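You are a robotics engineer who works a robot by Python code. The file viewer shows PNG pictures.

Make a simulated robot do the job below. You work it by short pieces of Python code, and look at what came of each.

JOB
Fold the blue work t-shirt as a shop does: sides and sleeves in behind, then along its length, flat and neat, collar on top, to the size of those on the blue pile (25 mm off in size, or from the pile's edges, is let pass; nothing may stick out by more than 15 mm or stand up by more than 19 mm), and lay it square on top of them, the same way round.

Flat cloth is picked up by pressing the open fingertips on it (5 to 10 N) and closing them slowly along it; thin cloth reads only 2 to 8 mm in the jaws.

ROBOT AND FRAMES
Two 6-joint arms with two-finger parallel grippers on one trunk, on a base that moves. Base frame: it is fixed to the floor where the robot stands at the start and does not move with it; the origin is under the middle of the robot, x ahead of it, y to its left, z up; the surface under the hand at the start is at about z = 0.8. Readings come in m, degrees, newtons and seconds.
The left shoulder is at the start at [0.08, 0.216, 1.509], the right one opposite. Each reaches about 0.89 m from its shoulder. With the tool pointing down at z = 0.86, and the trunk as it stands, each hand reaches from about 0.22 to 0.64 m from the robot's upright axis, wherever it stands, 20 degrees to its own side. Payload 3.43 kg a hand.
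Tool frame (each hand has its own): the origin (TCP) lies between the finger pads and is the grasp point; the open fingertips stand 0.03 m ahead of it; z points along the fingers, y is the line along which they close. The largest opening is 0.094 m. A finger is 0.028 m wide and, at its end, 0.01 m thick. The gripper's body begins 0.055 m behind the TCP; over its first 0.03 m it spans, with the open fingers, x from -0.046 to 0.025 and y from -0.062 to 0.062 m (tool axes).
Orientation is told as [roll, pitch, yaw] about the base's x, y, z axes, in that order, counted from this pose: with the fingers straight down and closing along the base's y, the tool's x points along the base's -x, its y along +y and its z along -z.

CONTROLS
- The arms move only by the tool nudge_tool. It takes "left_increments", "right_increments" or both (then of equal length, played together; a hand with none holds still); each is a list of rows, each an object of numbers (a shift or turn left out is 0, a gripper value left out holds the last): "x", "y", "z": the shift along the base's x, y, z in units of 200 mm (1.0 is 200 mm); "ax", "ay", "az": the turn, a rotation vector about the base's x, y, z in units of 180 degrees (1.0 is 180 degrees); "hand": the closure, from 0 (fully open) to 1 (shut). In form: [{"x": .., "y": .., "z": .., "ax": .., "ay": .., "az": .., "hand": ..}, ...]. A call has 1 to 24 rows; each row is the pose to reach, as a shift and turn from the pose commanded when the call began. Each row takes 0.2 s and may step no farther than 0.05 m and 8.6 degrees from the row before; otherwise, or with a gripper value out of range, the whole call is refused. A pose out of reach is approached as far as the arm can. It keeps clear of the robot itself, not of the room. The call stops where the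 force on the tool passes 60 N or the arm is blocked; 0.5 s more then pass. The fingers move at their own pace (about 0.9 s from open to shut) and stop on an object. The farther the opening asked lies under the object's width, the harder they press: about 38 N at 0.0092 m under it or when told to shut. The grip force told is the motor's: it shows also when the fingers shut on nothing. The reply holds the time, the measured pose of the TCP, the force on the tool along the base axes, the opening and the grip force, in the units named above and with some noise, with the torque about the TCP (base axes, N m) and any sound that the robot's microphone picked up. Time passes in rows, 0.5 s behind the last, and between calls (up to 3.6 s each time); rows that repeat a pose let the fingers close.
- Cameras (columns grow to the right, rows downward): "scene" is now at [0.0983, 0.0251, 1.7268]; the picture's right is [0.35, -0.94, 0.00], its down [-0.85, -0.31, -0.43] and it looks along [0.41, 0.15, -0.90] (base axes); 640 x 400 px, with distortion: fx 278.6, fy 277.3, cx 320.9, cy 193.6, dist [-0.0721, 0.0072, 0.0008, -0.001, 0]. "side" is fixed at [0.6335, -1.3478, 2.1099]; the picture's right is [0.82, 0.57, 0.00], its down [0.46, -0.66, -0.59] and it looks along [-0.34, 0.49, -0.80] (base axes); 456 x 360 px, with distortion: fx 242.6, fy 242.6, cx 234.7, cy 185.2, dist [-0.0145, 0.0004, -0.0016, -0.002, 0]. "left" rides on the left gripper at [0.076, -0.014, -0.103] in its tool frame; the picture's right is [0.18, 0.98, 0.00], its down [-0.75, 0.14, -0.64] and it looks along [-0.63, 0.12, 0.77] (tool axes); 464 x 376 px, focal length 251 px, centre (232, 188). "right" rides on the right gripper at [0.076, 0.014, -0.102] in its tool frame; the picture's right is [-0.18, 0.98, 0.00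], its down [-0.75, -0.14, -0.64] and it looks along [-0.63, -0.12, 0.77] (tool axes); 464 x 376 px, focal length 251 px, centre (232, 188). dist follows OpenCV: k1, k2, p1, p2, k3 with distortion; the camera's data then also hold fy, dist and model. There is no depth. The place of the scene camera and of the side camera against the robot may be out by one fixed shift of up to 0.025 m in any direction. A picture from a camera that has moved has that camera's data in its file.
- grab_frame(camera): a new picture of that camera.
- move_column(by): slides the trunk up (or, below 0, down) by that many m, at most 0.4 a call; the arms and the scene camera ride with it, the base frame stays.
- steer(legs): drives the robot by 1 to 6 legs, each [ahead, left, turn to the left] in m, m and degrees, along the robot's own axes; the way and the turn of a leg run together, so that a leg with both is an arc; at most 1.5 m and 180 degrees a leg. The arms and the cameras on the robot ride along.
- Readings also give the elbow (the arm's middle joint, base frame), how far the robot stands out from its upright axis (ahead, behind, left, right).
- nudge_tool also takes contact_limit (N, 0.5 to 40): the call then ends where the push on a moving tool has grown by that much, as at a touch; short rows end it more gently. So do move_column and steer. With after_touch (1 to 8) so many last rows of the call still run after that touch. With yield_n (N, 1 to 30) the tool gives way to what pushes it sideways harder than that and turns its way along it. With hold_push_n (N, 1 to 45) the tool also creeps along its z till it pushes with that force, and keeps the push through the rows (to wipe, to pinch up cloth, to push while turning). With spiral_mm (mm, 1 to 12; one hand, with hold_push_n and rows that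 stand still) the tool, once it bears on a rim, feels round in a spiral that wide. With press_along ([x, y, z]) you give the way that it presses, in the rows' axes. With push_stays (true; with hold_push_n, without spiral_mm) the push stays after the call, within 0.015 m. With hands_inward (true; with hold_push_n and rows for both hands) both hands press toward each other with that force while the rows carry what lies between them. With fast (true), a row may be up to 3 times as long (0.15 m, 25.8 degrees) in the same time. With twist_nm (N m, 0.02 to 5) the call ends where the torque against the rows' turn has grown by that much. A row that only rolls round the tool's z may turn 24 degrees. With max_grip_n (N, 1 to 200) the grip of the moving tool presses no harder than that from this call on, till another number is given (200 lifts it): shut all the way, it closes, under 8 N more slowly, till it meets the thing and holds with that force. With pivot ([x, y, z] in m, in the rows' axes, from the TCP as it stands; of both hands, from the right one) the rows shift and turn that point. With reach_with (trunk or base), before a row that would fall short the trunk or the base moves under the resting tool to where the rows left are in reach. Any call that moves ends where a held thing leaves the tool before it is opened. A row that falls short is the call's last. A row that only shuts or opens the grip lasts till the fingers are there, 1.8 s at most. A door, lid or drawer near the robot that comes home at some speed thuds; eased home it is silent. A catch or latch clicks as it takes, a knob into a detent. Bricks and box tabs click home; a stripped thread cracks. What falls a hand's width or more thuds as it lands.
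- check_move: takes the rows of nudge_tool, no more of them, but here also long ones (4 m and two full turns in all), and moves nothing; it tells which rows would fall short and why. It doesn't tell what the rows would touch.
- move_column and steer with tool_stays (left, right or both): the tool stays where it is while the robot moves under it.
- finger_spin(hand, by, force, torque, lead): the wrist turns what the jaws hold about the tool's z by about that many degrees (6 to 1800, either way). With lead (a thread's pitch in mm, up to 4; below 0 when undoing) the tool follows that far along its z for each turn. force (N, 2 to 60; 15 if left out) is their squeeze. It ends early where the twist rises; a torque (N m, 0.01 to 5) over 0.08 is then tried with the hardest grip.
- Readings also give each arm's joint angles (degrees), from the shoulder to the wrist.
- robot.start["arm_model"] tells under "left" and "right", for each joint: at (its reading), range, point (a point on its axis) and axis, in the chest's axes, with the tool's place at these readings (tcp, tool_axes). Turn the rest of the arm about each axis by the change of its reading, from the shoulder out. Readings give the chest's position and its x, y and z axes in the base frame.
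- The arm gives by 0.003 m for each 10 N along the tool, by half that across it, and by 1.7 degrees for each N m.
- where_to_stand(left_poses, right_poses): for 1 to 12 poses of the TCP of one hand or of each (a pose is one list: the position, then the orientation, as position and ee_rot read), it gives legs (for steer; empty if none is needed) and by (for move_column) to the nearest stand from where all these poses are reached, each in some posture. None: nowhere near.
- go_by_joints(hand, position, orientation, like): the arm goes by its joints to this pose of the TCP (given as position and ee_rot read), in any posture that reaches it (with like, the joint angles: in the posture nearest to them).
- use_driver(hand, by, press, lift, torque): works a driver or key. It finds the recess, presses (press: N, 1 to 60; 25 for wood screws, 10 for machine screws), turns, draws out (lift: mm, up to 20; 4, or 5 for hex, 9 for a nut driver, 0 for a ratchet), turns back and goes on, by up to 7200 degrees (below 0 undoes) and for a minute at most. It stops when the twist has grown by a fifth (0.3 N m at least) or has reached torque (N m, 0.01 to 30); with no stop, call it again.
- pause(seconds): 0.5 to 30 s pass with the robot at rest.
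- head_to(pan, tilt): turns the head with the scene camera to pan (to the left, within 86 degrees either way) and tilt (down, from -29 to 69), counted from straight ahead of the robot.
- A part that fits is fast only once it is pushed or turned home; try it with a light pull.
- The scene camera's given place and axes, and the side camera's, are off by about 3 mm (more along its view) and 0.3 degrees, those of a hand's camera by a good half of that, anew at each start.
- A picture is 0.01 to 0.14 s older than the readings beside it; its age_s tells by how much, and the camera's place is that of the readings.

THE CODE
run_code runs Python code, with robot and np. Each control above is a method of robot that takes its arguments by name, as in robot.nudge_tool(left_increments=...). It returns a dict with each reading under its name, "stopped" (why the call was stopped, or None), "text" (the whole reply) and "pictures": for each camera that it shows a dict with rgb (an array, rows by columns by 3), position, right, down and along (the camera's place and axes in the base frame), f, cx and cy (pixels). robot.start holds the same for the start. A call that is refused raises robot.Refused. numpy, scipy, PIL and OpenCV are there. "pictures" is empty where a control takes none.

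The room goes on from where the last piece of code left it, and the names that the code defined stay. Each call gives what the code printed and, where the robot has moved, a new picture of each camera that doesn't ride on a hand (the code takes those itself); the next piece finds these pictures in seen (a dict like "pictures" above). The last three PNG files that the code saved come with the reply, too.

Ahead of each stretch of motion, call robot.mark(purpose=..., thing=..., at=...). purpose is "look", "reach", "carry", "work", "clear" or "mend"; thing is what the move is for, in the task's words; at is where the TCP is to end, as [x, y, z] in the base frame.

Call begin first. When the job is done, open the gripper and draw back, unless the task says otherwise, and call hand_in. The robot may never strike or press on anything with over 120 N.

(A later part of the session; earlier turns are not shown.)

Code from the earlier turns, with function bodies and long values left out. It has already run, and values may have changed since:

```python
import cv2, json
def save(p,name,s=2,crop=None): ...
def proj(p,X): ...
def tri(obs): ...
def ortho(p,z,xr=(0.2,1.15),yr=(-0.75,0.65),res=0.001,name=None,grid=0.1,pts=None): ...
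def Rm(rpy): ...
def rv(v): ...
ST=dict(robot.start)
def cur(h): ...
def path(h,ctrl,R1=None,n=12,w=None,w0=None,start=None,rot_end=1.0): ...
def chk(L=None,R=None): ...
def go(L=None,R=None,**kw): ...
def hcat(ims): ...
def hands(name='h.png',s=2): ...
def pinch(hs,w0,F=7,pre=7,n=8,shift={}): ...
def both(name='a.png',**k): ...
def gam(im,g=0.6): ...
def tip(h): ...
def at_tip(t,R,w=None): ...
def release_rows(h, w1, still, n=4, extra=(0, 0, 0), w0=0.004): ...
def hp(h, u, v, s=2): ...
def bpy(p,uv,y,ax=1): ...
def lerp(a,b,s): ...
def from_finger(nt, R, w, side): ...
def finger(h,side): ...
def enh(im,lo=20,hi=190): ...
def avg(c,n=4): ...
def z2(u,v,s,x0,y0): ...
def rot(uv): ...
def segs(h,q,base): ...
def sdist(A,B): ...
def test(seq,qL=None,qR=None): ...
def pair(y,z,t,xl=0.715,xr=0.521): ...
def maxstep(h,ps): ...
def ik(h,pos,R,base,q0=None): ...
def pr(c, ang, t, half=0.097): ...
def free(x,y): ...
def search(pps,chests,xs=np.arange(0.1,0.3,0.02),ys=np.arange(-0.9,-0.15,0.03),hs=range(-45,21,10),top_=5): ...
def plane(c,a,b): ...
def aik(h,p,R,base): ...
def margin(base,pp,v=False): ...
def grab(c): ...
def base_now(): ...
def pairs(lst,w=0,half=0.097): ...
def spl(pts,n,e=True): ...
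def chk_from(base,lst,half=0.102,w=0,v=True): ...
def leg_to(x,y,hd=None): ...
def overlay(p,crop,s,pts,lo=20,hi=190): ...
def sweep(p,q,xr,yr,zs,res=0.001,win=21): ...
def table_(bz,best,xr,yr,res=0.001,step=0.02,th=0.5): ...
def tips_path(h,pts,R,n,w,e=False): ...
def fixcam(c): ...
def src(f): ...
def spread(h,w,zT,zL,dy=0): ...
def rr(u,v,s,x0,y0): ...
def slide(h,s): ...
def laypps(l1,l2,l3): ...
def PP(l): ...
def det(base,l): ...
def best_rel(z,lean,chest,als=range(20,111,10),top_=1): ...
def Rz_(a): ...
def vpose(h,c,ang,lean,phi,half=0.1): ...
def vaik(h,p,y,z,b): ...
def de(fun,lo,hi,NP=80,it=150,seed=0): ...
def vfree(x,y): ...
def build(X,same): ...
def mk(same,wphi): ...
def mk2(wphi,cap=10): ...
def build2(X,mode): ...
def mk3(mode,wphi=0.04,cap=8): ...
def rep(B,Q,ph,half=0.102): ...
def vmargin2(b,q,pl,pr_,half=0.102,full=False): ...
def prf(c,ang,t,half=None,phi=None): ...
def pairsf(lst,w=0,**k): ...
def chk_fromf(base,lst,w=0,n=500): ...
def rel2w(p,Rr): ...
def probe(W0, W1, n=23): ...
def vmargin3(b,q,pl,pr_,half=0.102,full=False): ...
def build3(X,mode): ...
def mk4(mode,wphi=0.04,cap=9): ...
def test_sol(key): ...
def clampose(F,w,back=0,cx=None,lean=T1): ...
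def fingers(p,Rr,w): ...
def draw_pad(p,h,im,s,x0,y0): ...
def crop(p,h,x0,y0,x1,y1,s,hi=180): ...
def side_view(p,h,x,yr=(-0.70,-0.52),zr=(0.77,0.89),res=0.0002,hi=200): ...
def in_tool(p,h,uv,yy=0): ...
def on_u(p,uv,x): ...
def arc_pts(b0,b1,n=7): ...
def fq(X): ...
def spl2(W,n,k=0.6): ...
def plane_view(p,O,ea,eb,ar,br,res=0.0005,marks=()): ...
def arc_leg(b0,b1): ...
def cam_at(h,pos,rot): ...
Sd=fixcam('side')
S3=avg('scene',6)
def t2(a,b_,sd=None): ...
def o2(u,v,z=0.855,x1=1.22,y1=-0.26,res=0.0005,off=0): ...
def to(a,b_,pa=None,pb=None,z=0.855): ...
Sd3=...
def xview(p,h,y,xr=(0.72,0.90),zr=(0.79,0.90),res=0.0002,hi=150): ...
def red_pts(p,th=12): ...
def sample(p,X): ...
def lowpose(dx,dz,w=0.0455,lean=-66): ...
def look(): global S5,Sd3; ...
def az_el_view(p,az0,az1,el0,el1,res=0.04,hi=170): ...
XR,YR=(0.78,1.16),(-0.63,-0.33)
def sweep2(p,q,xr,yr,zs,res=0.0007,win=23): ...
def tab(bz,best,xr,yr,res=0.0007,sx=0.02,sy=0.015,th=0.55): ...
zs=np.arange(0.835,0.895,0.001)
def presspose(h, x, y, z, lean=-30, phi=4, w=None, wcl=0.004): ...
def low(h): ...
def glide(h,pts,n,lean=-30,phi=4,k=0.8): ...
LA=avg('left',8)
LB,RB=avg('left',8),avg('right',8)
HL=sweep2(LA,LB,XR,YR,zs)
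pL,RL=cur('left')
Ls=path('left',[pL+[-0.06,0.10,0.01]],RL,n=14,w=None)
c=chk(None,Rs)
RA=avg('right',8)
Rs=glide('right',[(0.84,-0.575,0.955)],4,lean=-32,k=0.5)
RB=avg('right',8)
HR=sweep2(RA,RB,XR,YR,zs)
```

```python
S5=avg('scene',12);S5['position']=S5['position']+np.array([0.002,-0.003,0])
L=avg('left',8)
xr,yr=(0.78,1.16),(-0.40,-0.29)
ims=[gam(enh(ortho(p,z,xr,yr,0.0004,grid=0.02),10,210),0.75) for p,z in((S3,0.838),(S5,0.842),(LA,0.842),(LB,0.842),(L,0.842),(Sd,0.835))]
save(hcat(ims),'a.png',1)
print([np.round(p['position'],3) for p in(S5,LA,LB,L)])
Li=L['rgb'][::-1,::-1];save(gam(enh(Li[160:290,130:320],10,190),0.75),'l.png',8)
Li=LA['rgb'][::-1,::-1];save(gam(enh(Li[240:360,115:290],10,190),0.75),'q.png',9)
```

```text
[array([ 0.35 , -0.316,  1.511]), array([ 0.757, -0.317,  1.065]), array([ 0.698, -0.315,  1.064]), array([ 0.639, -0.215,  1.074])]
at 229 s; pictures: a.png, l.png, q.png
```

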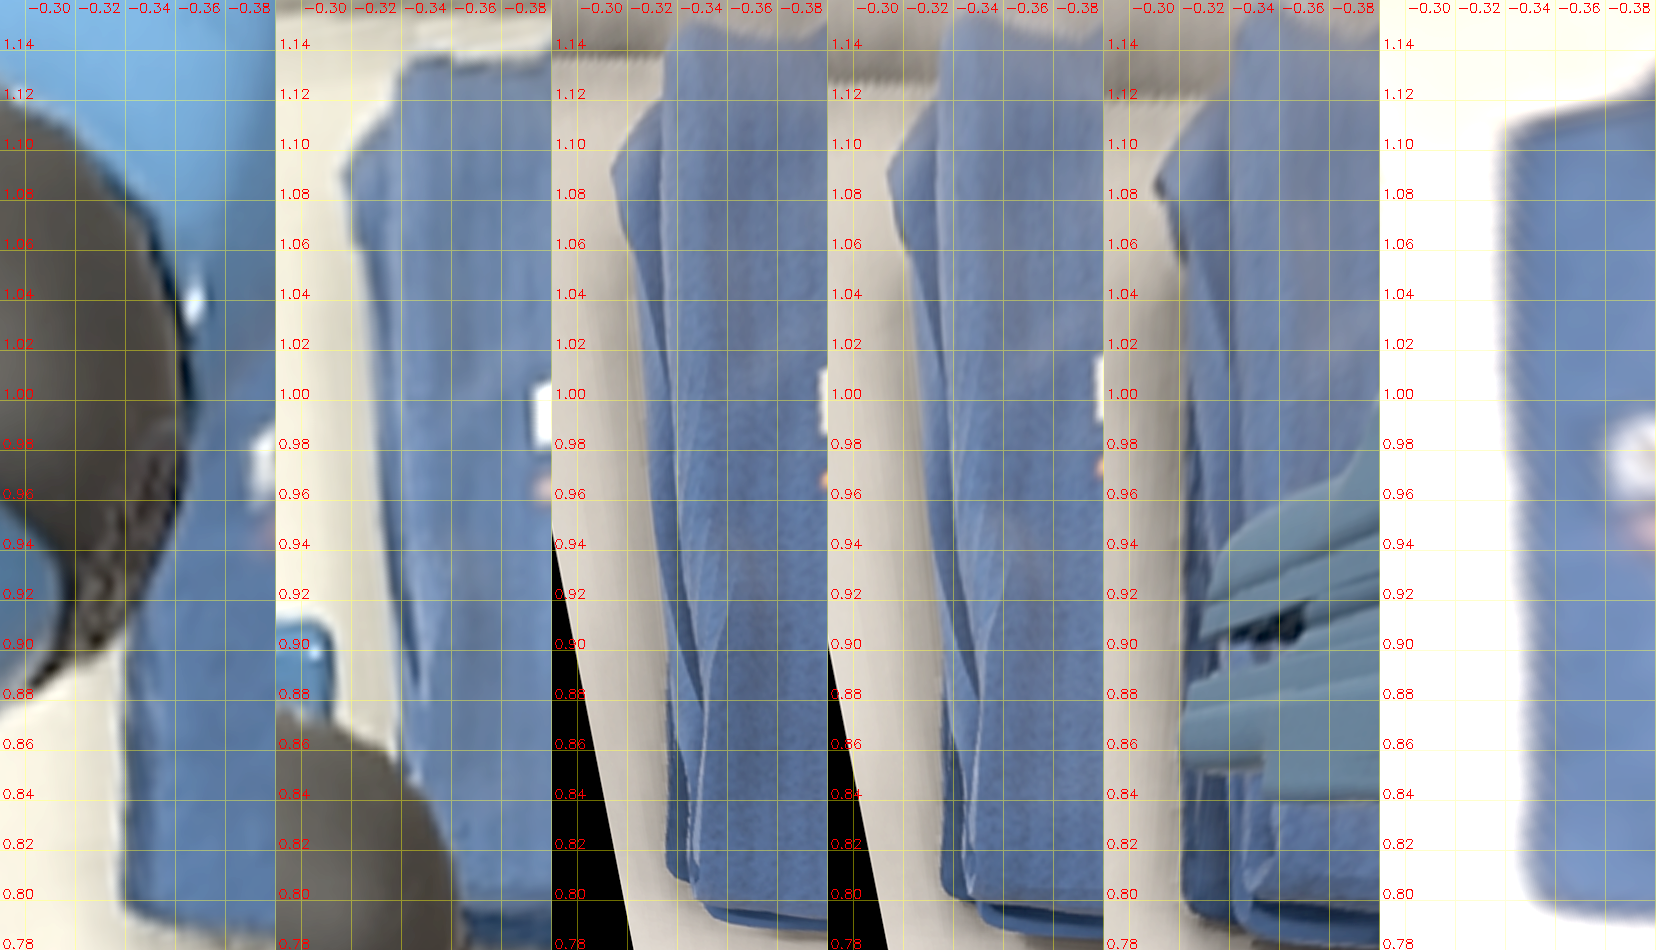

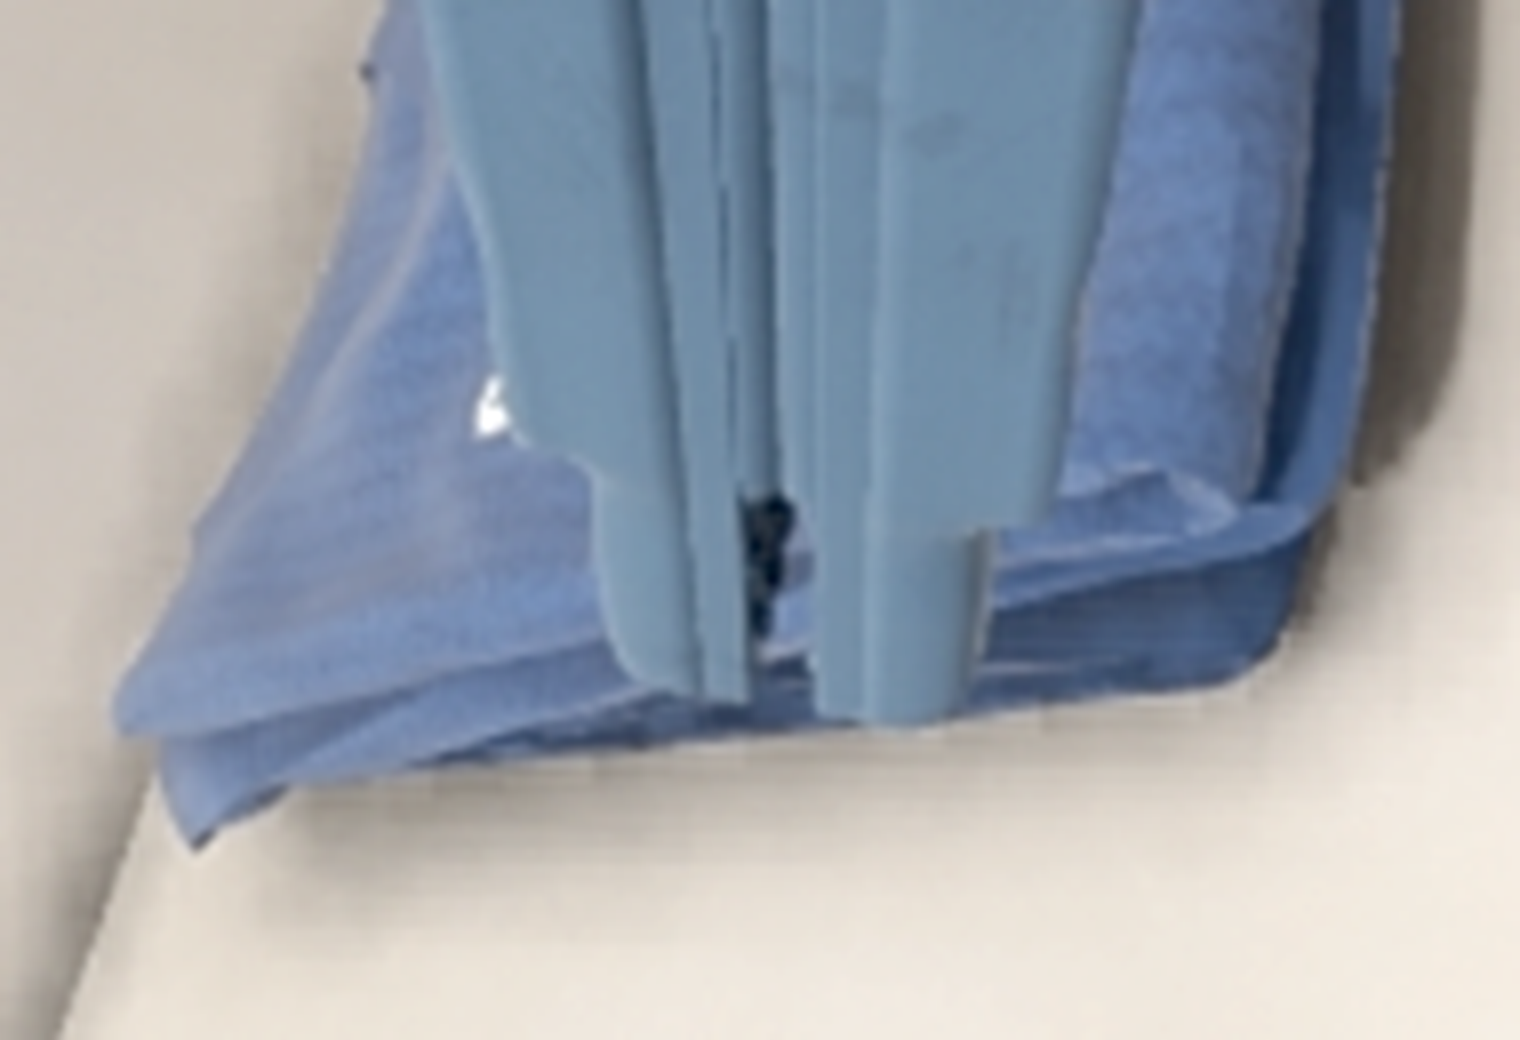

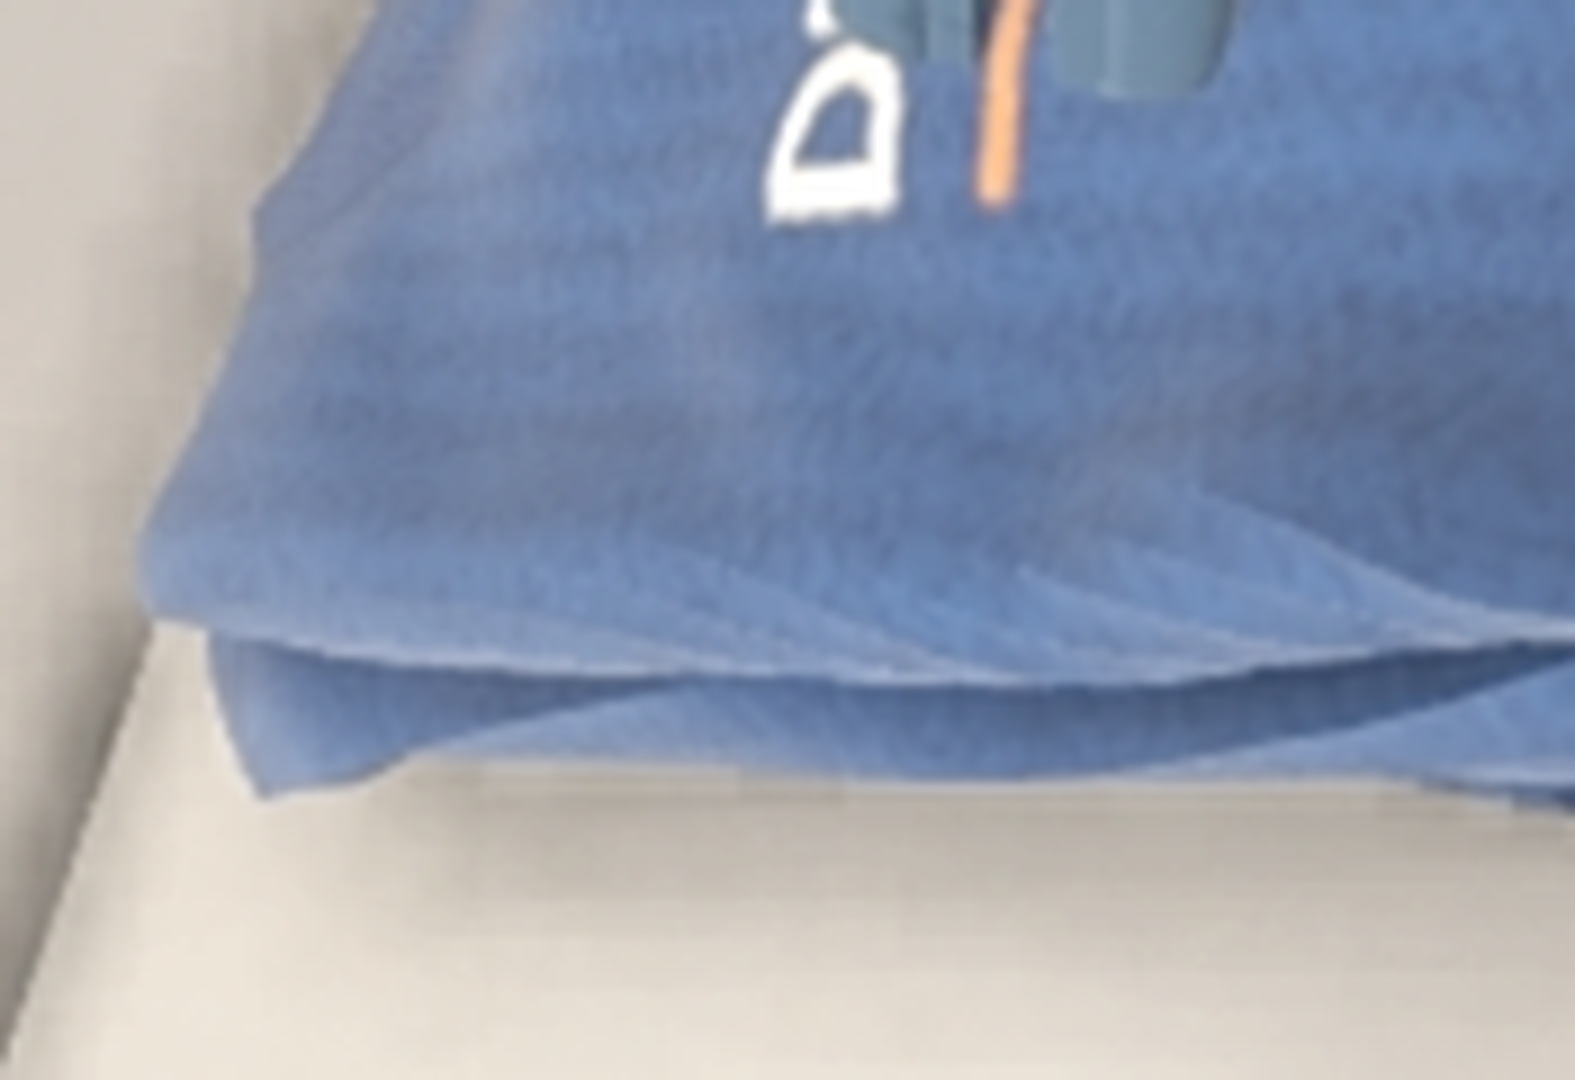

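```python
look()
```

```text
at 229 s; pictures: a.png
```

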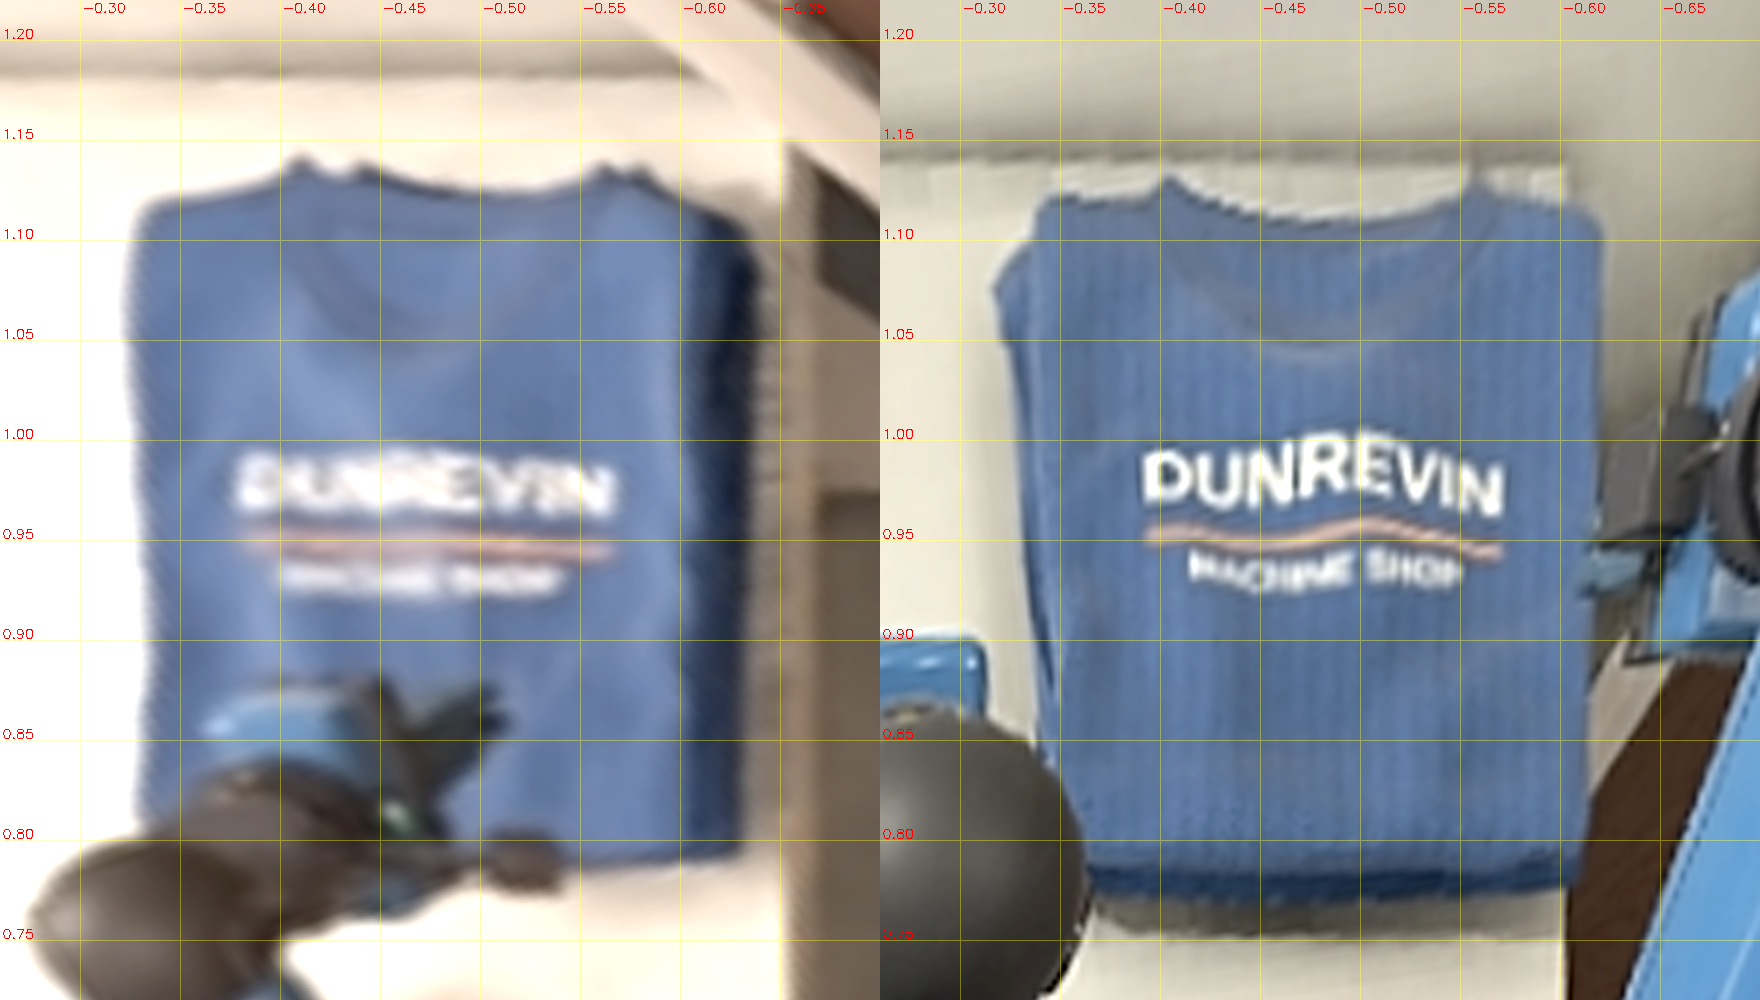

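```python
HL=avg('left',6);HR=avg('right',6)
print(HL['position'],HR['position'],S5['position'])
save(hcat([gam(enh(HL['rgb'][::-1,::-1],10,220),0.8),gam(enh(HR['rgb'][::-1,::-1],10,220),0.8)]),'h.png',2)
uv=proj(HL,np.array([1.09,-0.32,0.84]));print(uv)
def crop(p,X,r=50,s=8,flip=False):
    u,v=proj(p,np.array(X)).astype(int);im=p['rgb'];im=np.pad(im,((r,r),(r,r),(0,0)))[v:v+2*r,u:u+2*r]
    im=cv2.resize(im,None,fx=s,fy=s,interpolation=cv2.INTER_CUBIC)
    return gam(enh(im[::-1,::-1] if flip else im,10,220),0.8)
save(hcat([crop(HL,[1.03,-0.33,0.84],55,8,True),crop(S5,[1.03,-0.33,0.84],44,10)]),'c.png',1)
```

```text
[ 0.6388 -0.2149  1.0737] [ 0.7693 -0.6592  1.061 ] [ 0.35049982 -0.31614623  1.5111    ]
[307.24577592 114.12048063]
at 229 s; pictures: h.png, c.png
```

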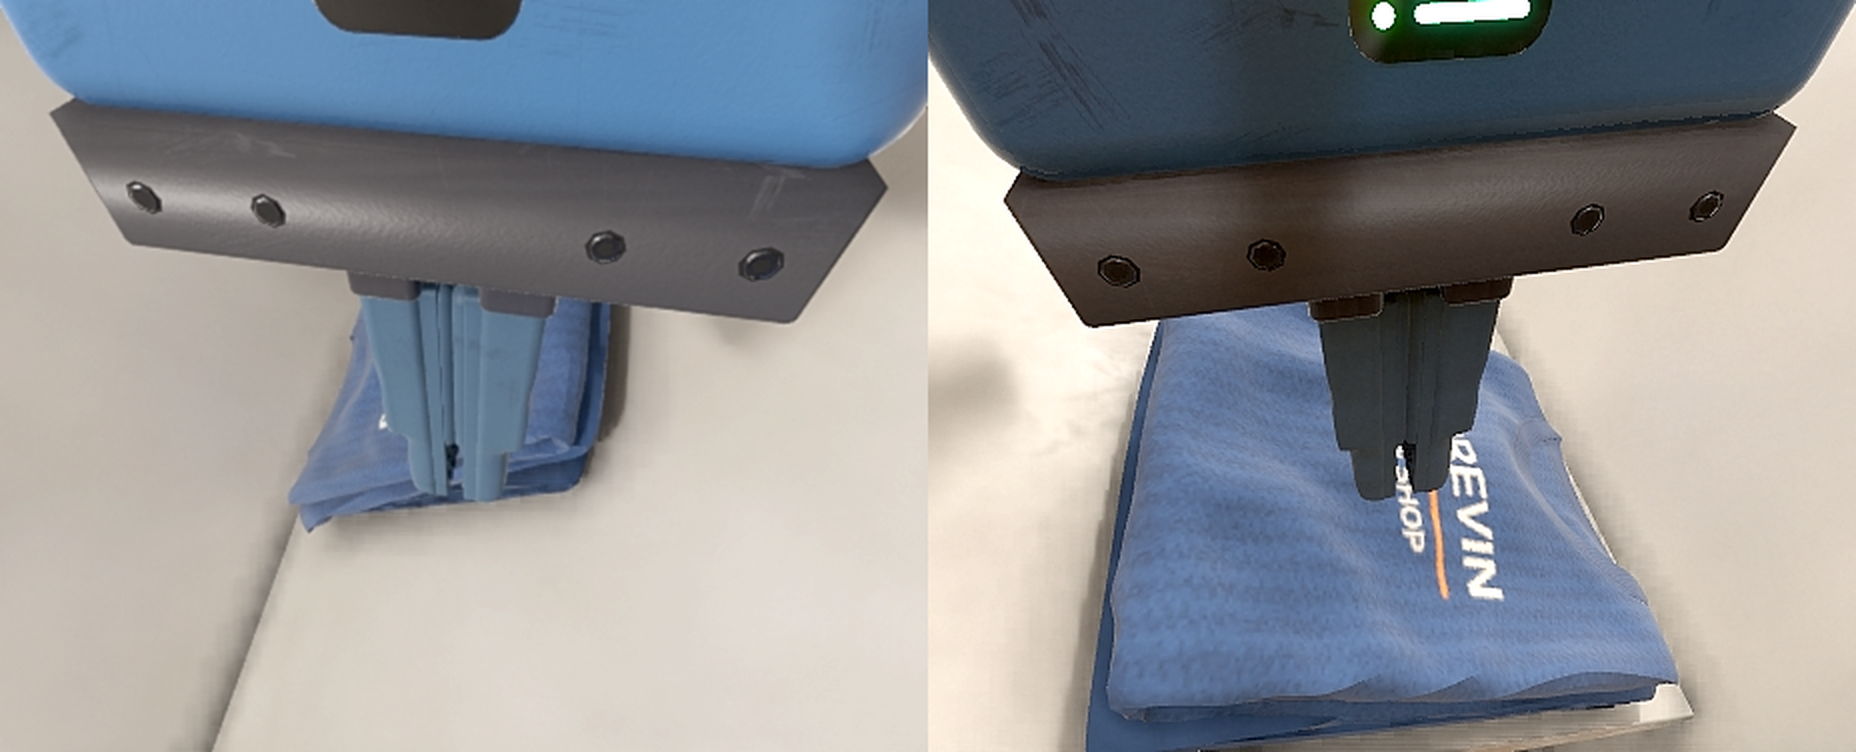

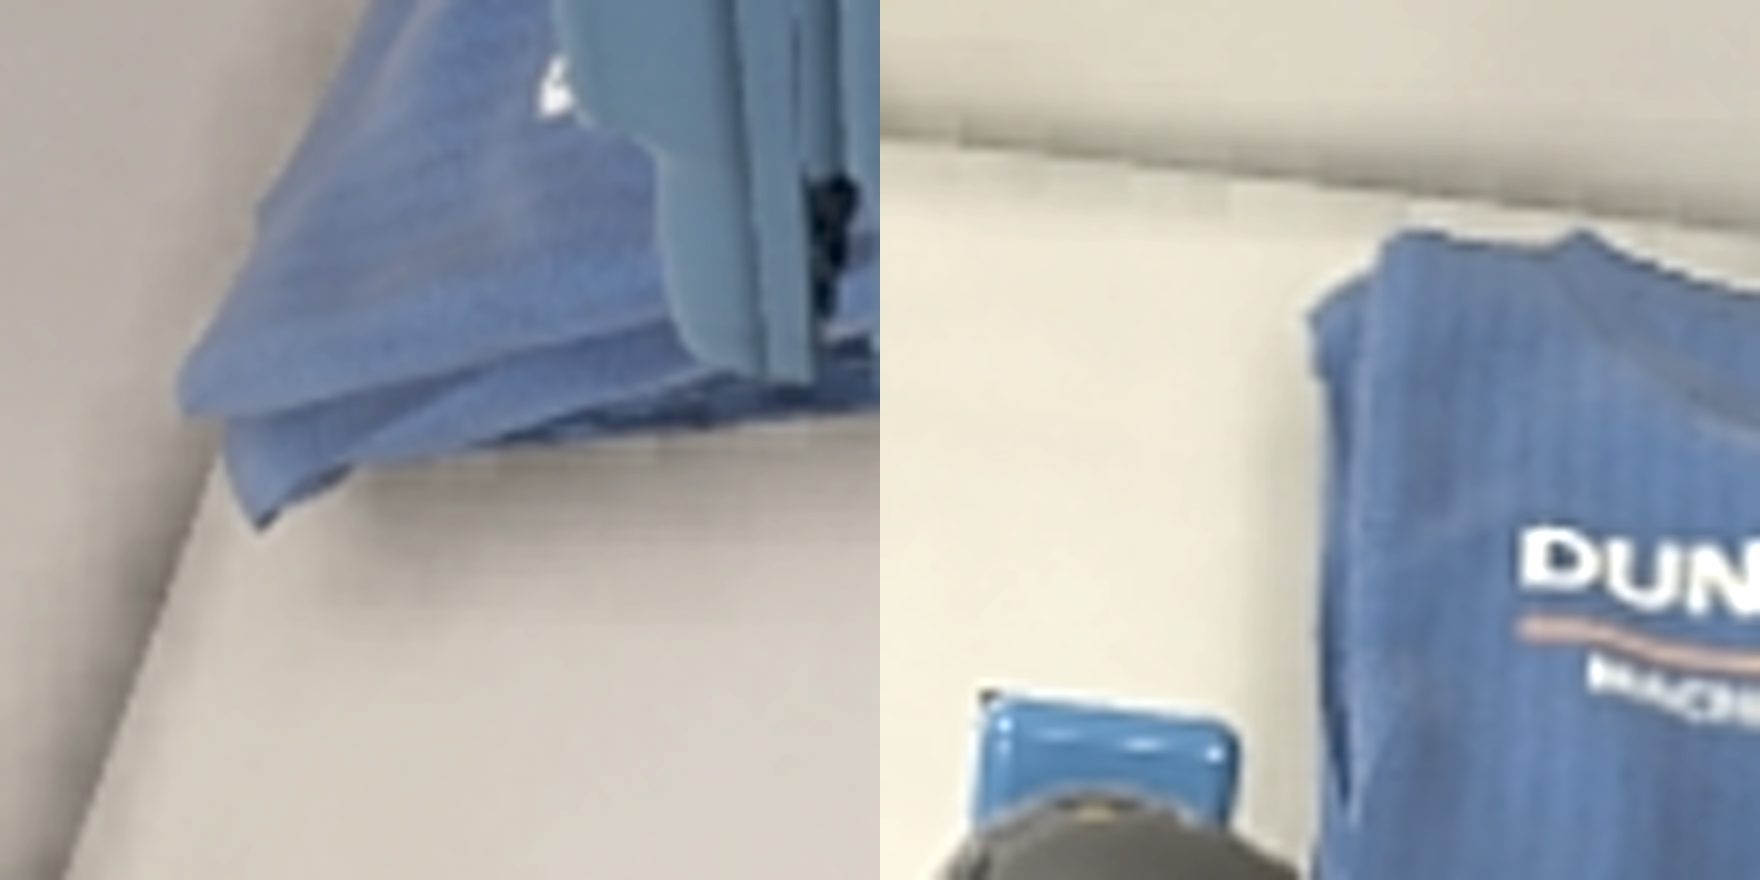

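```python
def uncrop(p,X,px,r,s,flip=False):
    u,v=proj(p,np.array(X)).astype(int);q=(np.array(px,float)+0.5)/s-0.5
    if flip:q=2*r-1-q
    return np.array([u-r,v-r])+q
X=[1.03,-0.33,0.84]
print('hem corner',tri([(HL,uncrop(HL,X,(262,528),55,8,True)),(S5,uncrop(S5,X,(430,318),44,10))]))
print('shoulder',tri([(HL,uncrop(HL,X,(182,400),55,8,True)),(S5,uncrop(S5,X,(508,238),44,10))]))
def sidepose(face,yaw,lean,roll=0,w=0.094,h='left'):
    # face: middle of the outer edge of the inner finger's tip; camera on top
    sg=1 if h=='left' else -1
    Rr=rv([0,0,yaw])@rv([0,-lean,0])@Rm([0,0,180]);Rr=rv(Rr[:,2]*roll)@Rr
    n=Rr[:,1]*np.sign(Rr[1,1])*sg
    return at_tip(np.array(face)+n*(w/2+0.01),Rr,w)
for yaw,lean,roll in[(-15,60,0),(-15,55,0),(-15,50,0),(-15,60,15),(-15,60,-15)]:
    p=sidepose([1.105,-0.334,0.828],yaw,lean,roll);print(yaw,lean,roll,np.round(p[0],3),np.round(p[1],2).tolist())
    chk([p])
print({k:ST[k] for k in ST if 'joint' in k or 'chest' in k or 'elbow' in k})
print(robot.start['arm_model']['left'])
```

```text
hem corner (array([ 1.10184157, -0.31552725,  0.83217344]), [array([-0.9,  0.7]), array([-0.4, -0.4])])
shoulder (array([ 1.11394558, -0.33857998,  0.8584201 ]), [array([-0.5,  0.4]), array([-0.2, -0.3])])
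-15 60 0 [ 1.095 -0.272  0.843] [[0.48, -0.26, 0.84], [-0.13, -0.97, -0.22], [0.87, -0.0, -0.5]]
left hand would fall short: row 1 (row 1: joint 6 at its end (1 is at the shoulder); short by 0.028 m and 7.0 degrees; another posture of the arm reaches the last pose; with reach_with the robot looks for a place from which the rows are in reach)
-15 55 0 [ 1.096 -0.273  0.845] [[0.55, -0.26, 0.79], [-0.15, -0.97, -0.21], [0.82, -0.0, -0.57]]
left hand would fall short: row 1 (row 1: joint 6 at its end (1 is at the shoulder); short by 0.031 m and 8.0 degrees; another posture of the arm reaches the last pose; with reach_with the robot looks for a place from which the rows are in reach)
-15 50 0 [ 1.098 -0.273  0.847] [[0.62, -0.26, 0.74], [-0.17, -0.97, -0.2], [0.77, -0.0, -0.64]]
left hand would fall short: row 1 (row 1: joint 6 at its end (1 is at the shoulder); short by 0.033 m and 9.0 degrees; another posture of the arm reaches the last pose; with reach_with the robot looks for a place from which the rows are in reach)
-15 60 15 [ 1.101 -0.276  0.856] [[0.4, -0.38, 0.84], [-0.38, -0.9, -0.22], [0.84, -0.22, -0.5]]
left hand would fall short: row 1 (row 1: joint 6 at its end (1 is at the shoulder); short by 0.058 m and 17.0 degrees; another posture of the arm reaches the last pose; with reach_with the robot looks for a place from which the rows are in reach)
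-15 60 -15 [ 1.087 -0.272  0.83 ] [[0.53, -0.12, 0.84], [0.12, -0.97, -0.22], [0.84, 0.22, -0.5]]
every row is in reach
{'left_joint angles': [-29.7, 1.8, 0.0, 138.2, -34.5, -107.5, -65.8], 'left_elbow': [0.413, -0.15, 0.9321], 'right_joint angles': [-5.1, 23.4, 0.0, 108.5, 7.6, -100.2, -94.2], 'right_elbow': [0.466, -0.561, 0.975], 'chest position': [0.2546, -0.3131, 1.2927], 'chest axes': [[0.979, -0.2041, 0.0001], [0.2041, 0.979, 0.0002], [-0.0001, -0.0001, 1.0]], "left joints allow a turn about the tool's z of": [100.0, -230.0], "right joints allow a turn about the tool's z of": [260.0, -70.0]}
{'at': [11.78, 1.69, 0.0, 107.56, -0.07, -109.21, -11.9], 'range': [[-107.0, 107.0], [-66.0, 124.0], [0.0, 0.0], [2.0, 147.0], [-164.0, 164.0], [-115.0, 115.0], [-172.0, 172.0]], 'point': [[0.0797, 0.2156, 0.1021], [0.0797, 0.2156, 0.0002], [0.0829, 0.2162, -0.1085], [0.1265, 0.2253, -0.3609], [0.2324, 0.2474, -0.3624], [0.4319, 0.289, -0.2911], [0.432, 0.2891, -0.3611]], 'axis': [[-0.0002, 0.0, 1.0], [0.2041, -0.9789, 0.0], [0.0, 0.0, 0.0], [0.2041, -0.9789, 0.0], [-0.9241, -0.1927, -0.3299], [0.2045, -0.9789, -0.0011], [-0.0006, -0.0012, 1.0]], 'slides': [False, False, False, False, False, False, False], 'tcp': [0.432, 0.2893, -0.4961], 'tool_axes': [[-1.0, 0.0018, -0.0006], [0.0018, 1.0, 0.0012], [0.0006, 0.0012, -1.0]]}
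at 229 s; pictures: scene, side
```

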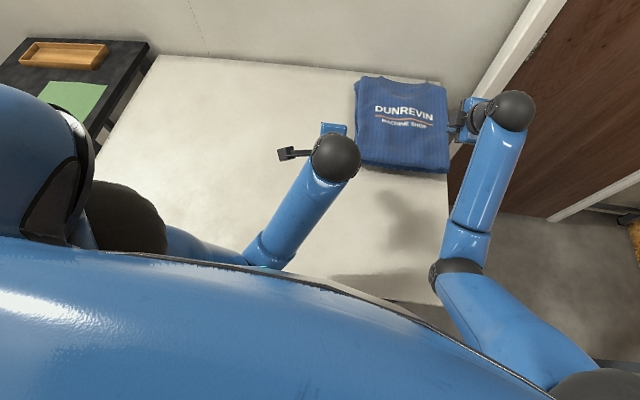

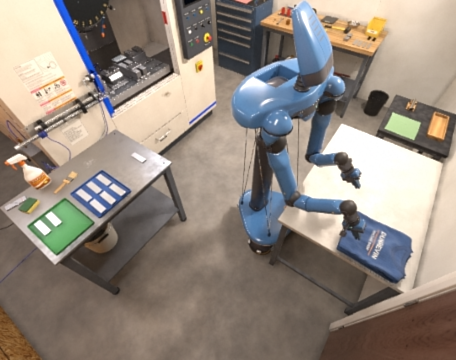

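```python
def side_in(face,yaw,lean,roll,n=18):
    p,Rr,w=sidepose(face,yaw,lean,roll)
    return path('left',[np.array([0.88,-0.21,0.98]),p+np.array([-0.05,0.02,0.05]),p],Rr,n,w=0.094,w0=0.003,rot_end=0.85)
for yaw,lean,roll in[(-10,58,0),(-8,58,0),(-10,58,-4),(-10,62,0),(-10,62,-3),(-6,62,0)]:
    L=side_in([1.118,-0.298,0.825],yaw,lean,roll)+[sidepose([1.118,y,0.825],yaw,lean,roll) for y in(-0.315,-0.336)]
    print(yaw,lean,roll,end=' ');chk(L)
print(maxstep(L))
```

```text
-10 58 0 left hand would fall short: row 15, 16, 17, 18, 19 (row 15: joint 6 at its end (1 is at the shoulder); short by 0.008 m and 4.0 degrees; another posture of the arm reaches the last pose; with reach_with the robot looks for a place from which the rows are in reach)
-8 58 0 left hand would fall short: row 16, 17 (row 16: joint 6 at its end (1 is at the shoulder); short by 0.006 m and 2.0 degrees; another posture of the arm reaches the last pose; with reach_with the robot looks for a place from which the rows are in reach)
-10 58 -4 left hand would fall short: row 15, 16, 17, 18 (row 15: joint 6 at its end (1 is at the shoulder); short by 0.003 m and 1.0 degrees; another posture of the arm reaches the last pose; with reach_with the robot looks for a place from which the rows are in reach)
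-10 62 0 left hand would fall short: row 15, 16, 17, 18 (row 15: joint 6 at its end (1 is at the shoulder); short by 0.008 m and 3.0 degrees; another posture of the arm reaches the last pose; with reach_with the robot looks for a place from which the rows are in reach)
-10 62 -3 left hand would fall short: row 15, 16, 17, 18 (row 15: joint 6 at its end (1 is at the shoulder); short by 0.004 m and 2.0 degrees; another posture of the arm reaches the last pose; with reach_with the robot looks for a place from which the rows are in reach)
-6 62 0 every row is in reach
Traceback (most recent call last):
  File "code146", line 7, in <module>
    print(maxstep(L))
          ~~~~~~~^^^
TypeError: maxstep() missing 1 required positional argument: 'ps'
at 229 s; pictures: scene, side
```

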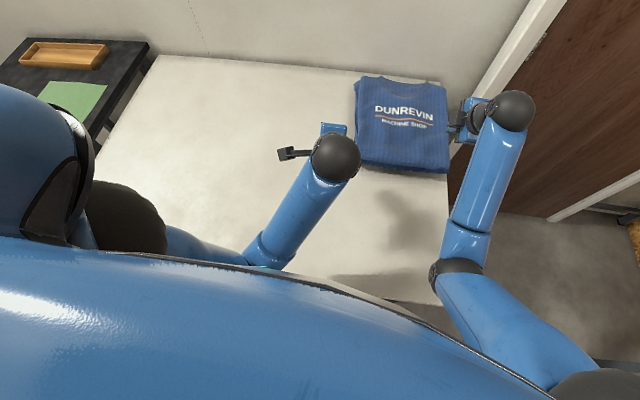

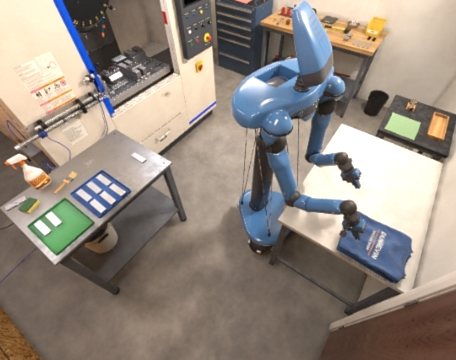

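```python
L=side_in([1.118,-0.298,0.827],-4,60,-3,20)
r=chk(L+[sidepose([1.118,-0.315,0.827],-7,60,-3),sidepose([1.118,-0.336,0.827],-9,60,-3)]);print(maxstep('left',L))
if 'fall short' not in r['text']:
    robot.mark(purpose='reach',thing='hem corner of the blue work t-shirt',at=list(map(float,L[-1][0])))
    go(L)
    HL=avg('left',4);save(gam(enh(HL['rgb'],10,220),0.8),'h.png',3)
    look()
```

```text
every row is in reach
(np.float64(0.0287), np.float64(5.71))
stopped None t 233.4 base [0.2566, -0.312, -11.8] chest [0.2552, -0.313, 1.2927]
left [1.0937, -0.2397, 0.8389] [5.4, 60.0, -177.7] F [-1.3, -1.5, 0.2] w 0.094 0.0 [0.3, 35.3, 0.0, 47.4, -16.4, -23.6, -158.0]
right [0.8347, -0.5768, 0.9859] [-32.1, -3.4, 92.0] F [0.1, -1.7, -0.6] w 0.0035 0.0 [-5.2, 23.5, 0.0, 108.4, 7.5, -100.3, -94.2]
["left joints allow a turn about the tool's z of: [10.0, -330.0]"]
at 233 s; pictures: scene, side, h.png, a.png
```

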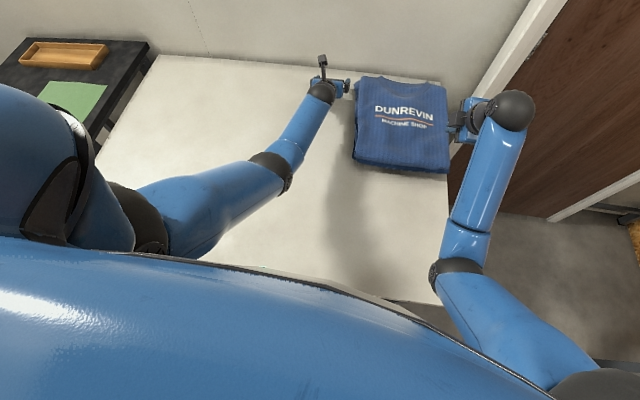

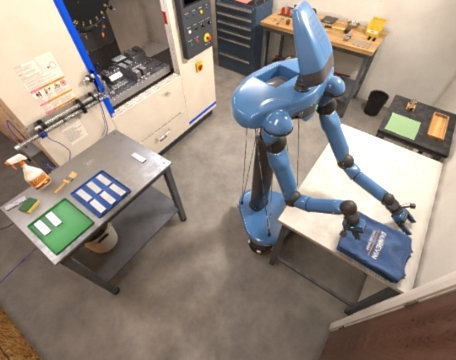

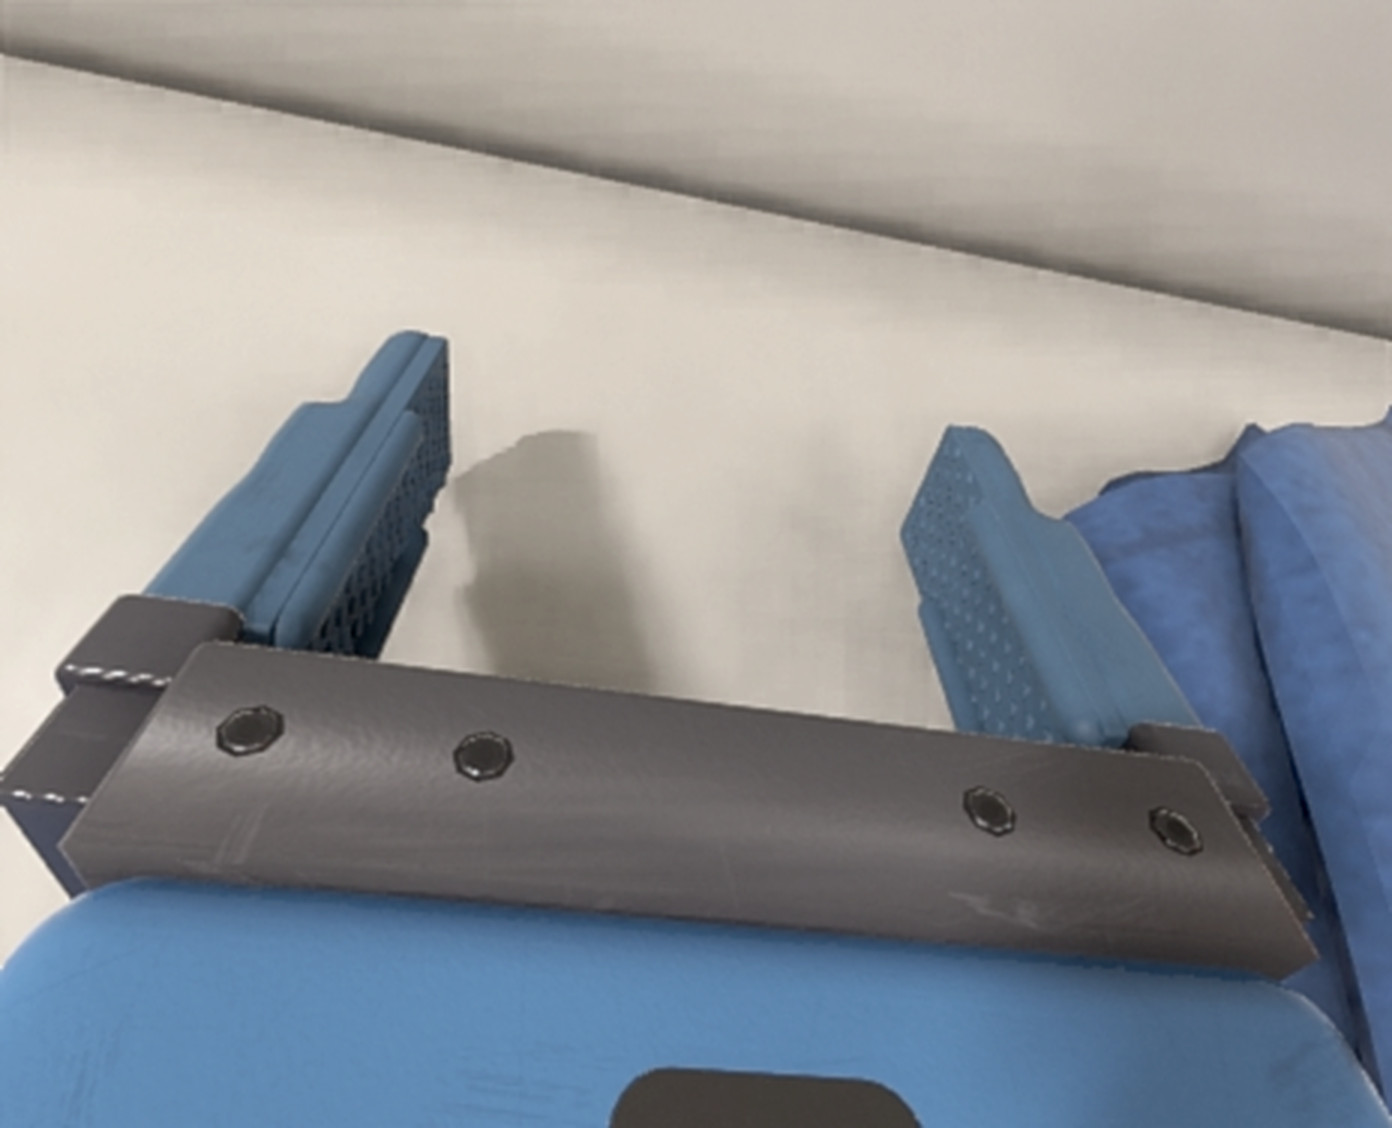

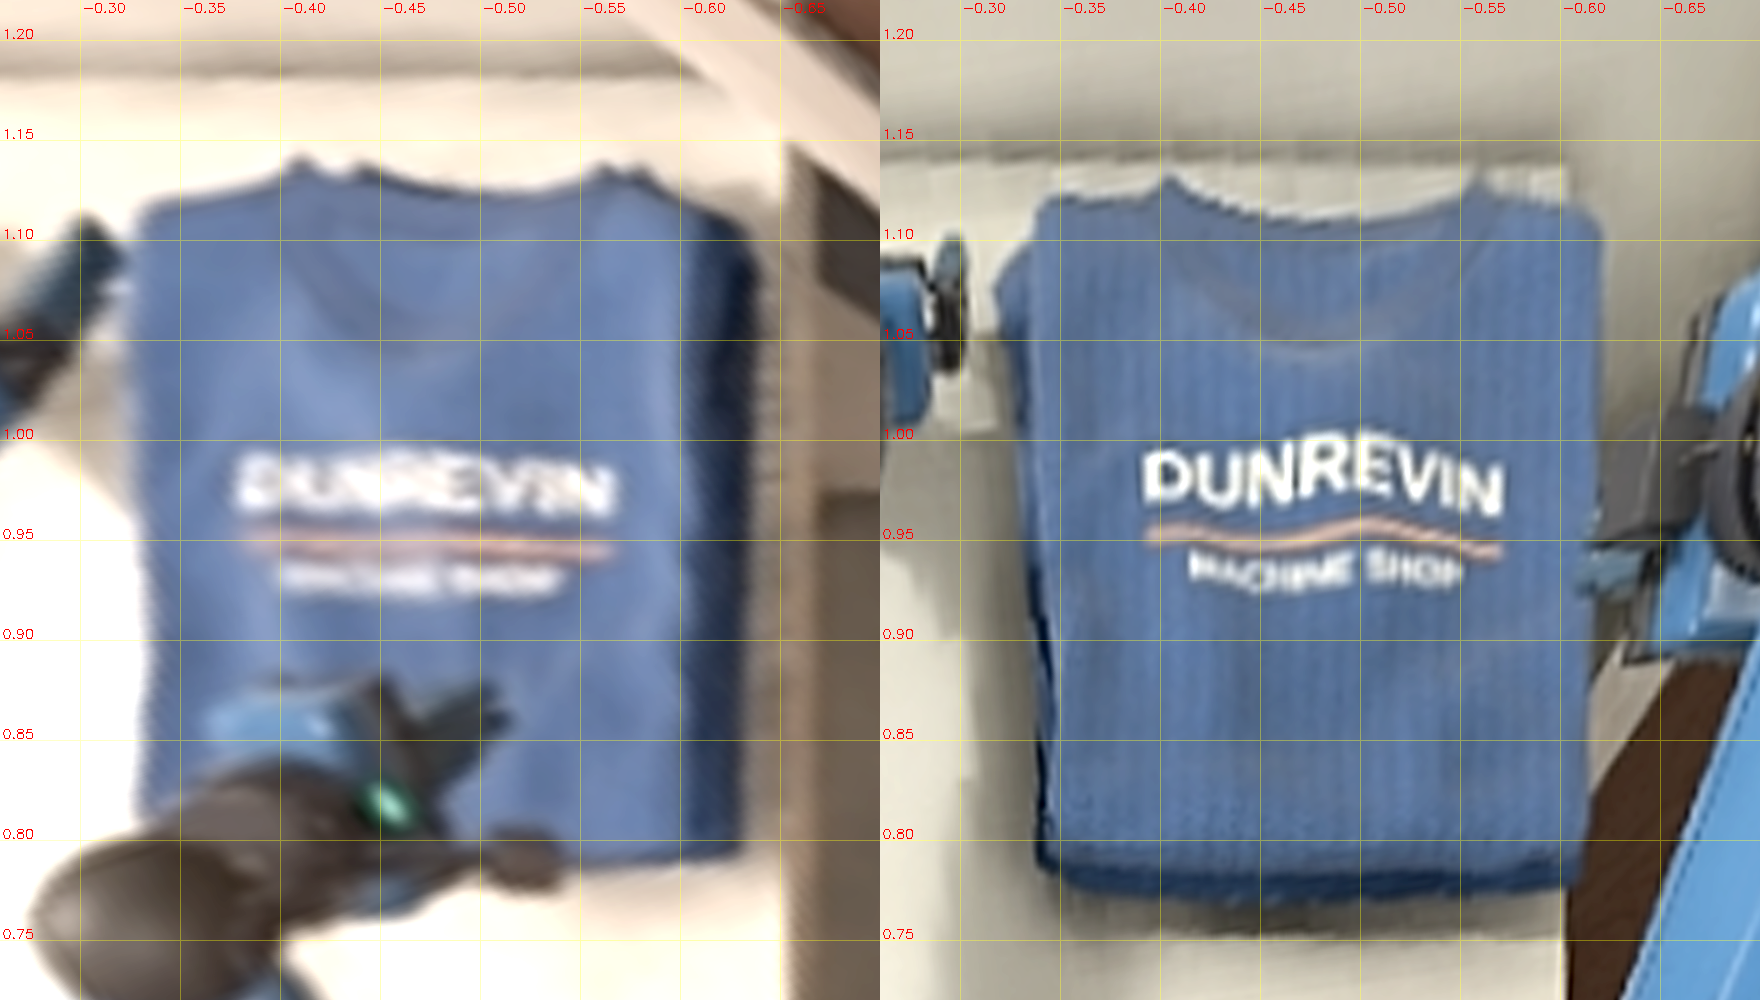

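```python
A0=dict(S=S5,D=Sd3,R=avg('right',6),L=HL)
ys=[-0.305,-0.311,-0.315,-0.319,-0.323,-0.326,-0.329,-0.331,-0.332]
L=[sidepose([1.118,y,0.827+0.003*i/8],-4-4.5*i/8,60,-3) for i,y in enumerate(ys)]
r=chk(L)
if 'fall short' not in r['text']:
    robot.mark(purpose='work',thing='hem corner of the blue work t-shirt',at=list(map(float,L[-1][0])))
    go(L)
    HL=avg('left',4);HR=avg('right',6);save(hcat([gam(enh(HL['rgb'],10,220),0.8),gam(enh(HR['rgb'][::-1,::-1],10,220),0.8)]),'h.png',2)
    look()
```

```text
every row is in reach
stopped None t 235.4 base [0.2566, -0.312, -11.8] chest [0.2552, -0.313, 1.2927]
left [1.1, -0.2707, 0.8424] [5.2, 60.0, 177.4] F [0.2, -0.5, -0.6] w 0.094 0.0 [-1.2, 38.2, 0.0, 42.8, -10.6, -21.2, -164.9]
right [0.8346, -0.5768, 0.9859] [-32.1, -3.4, 92.0] F [0.1, -1.6, -0.7] w 0.0035 0.1 [-5.2, 23.5, 0.0, 108.4, 7.5, -100.3, -94.2]
["left joints allow a turn about the tool's z of: [0.0, -340.0]"]
at 235 s; pictures: scene, side, h.png, a.png
```

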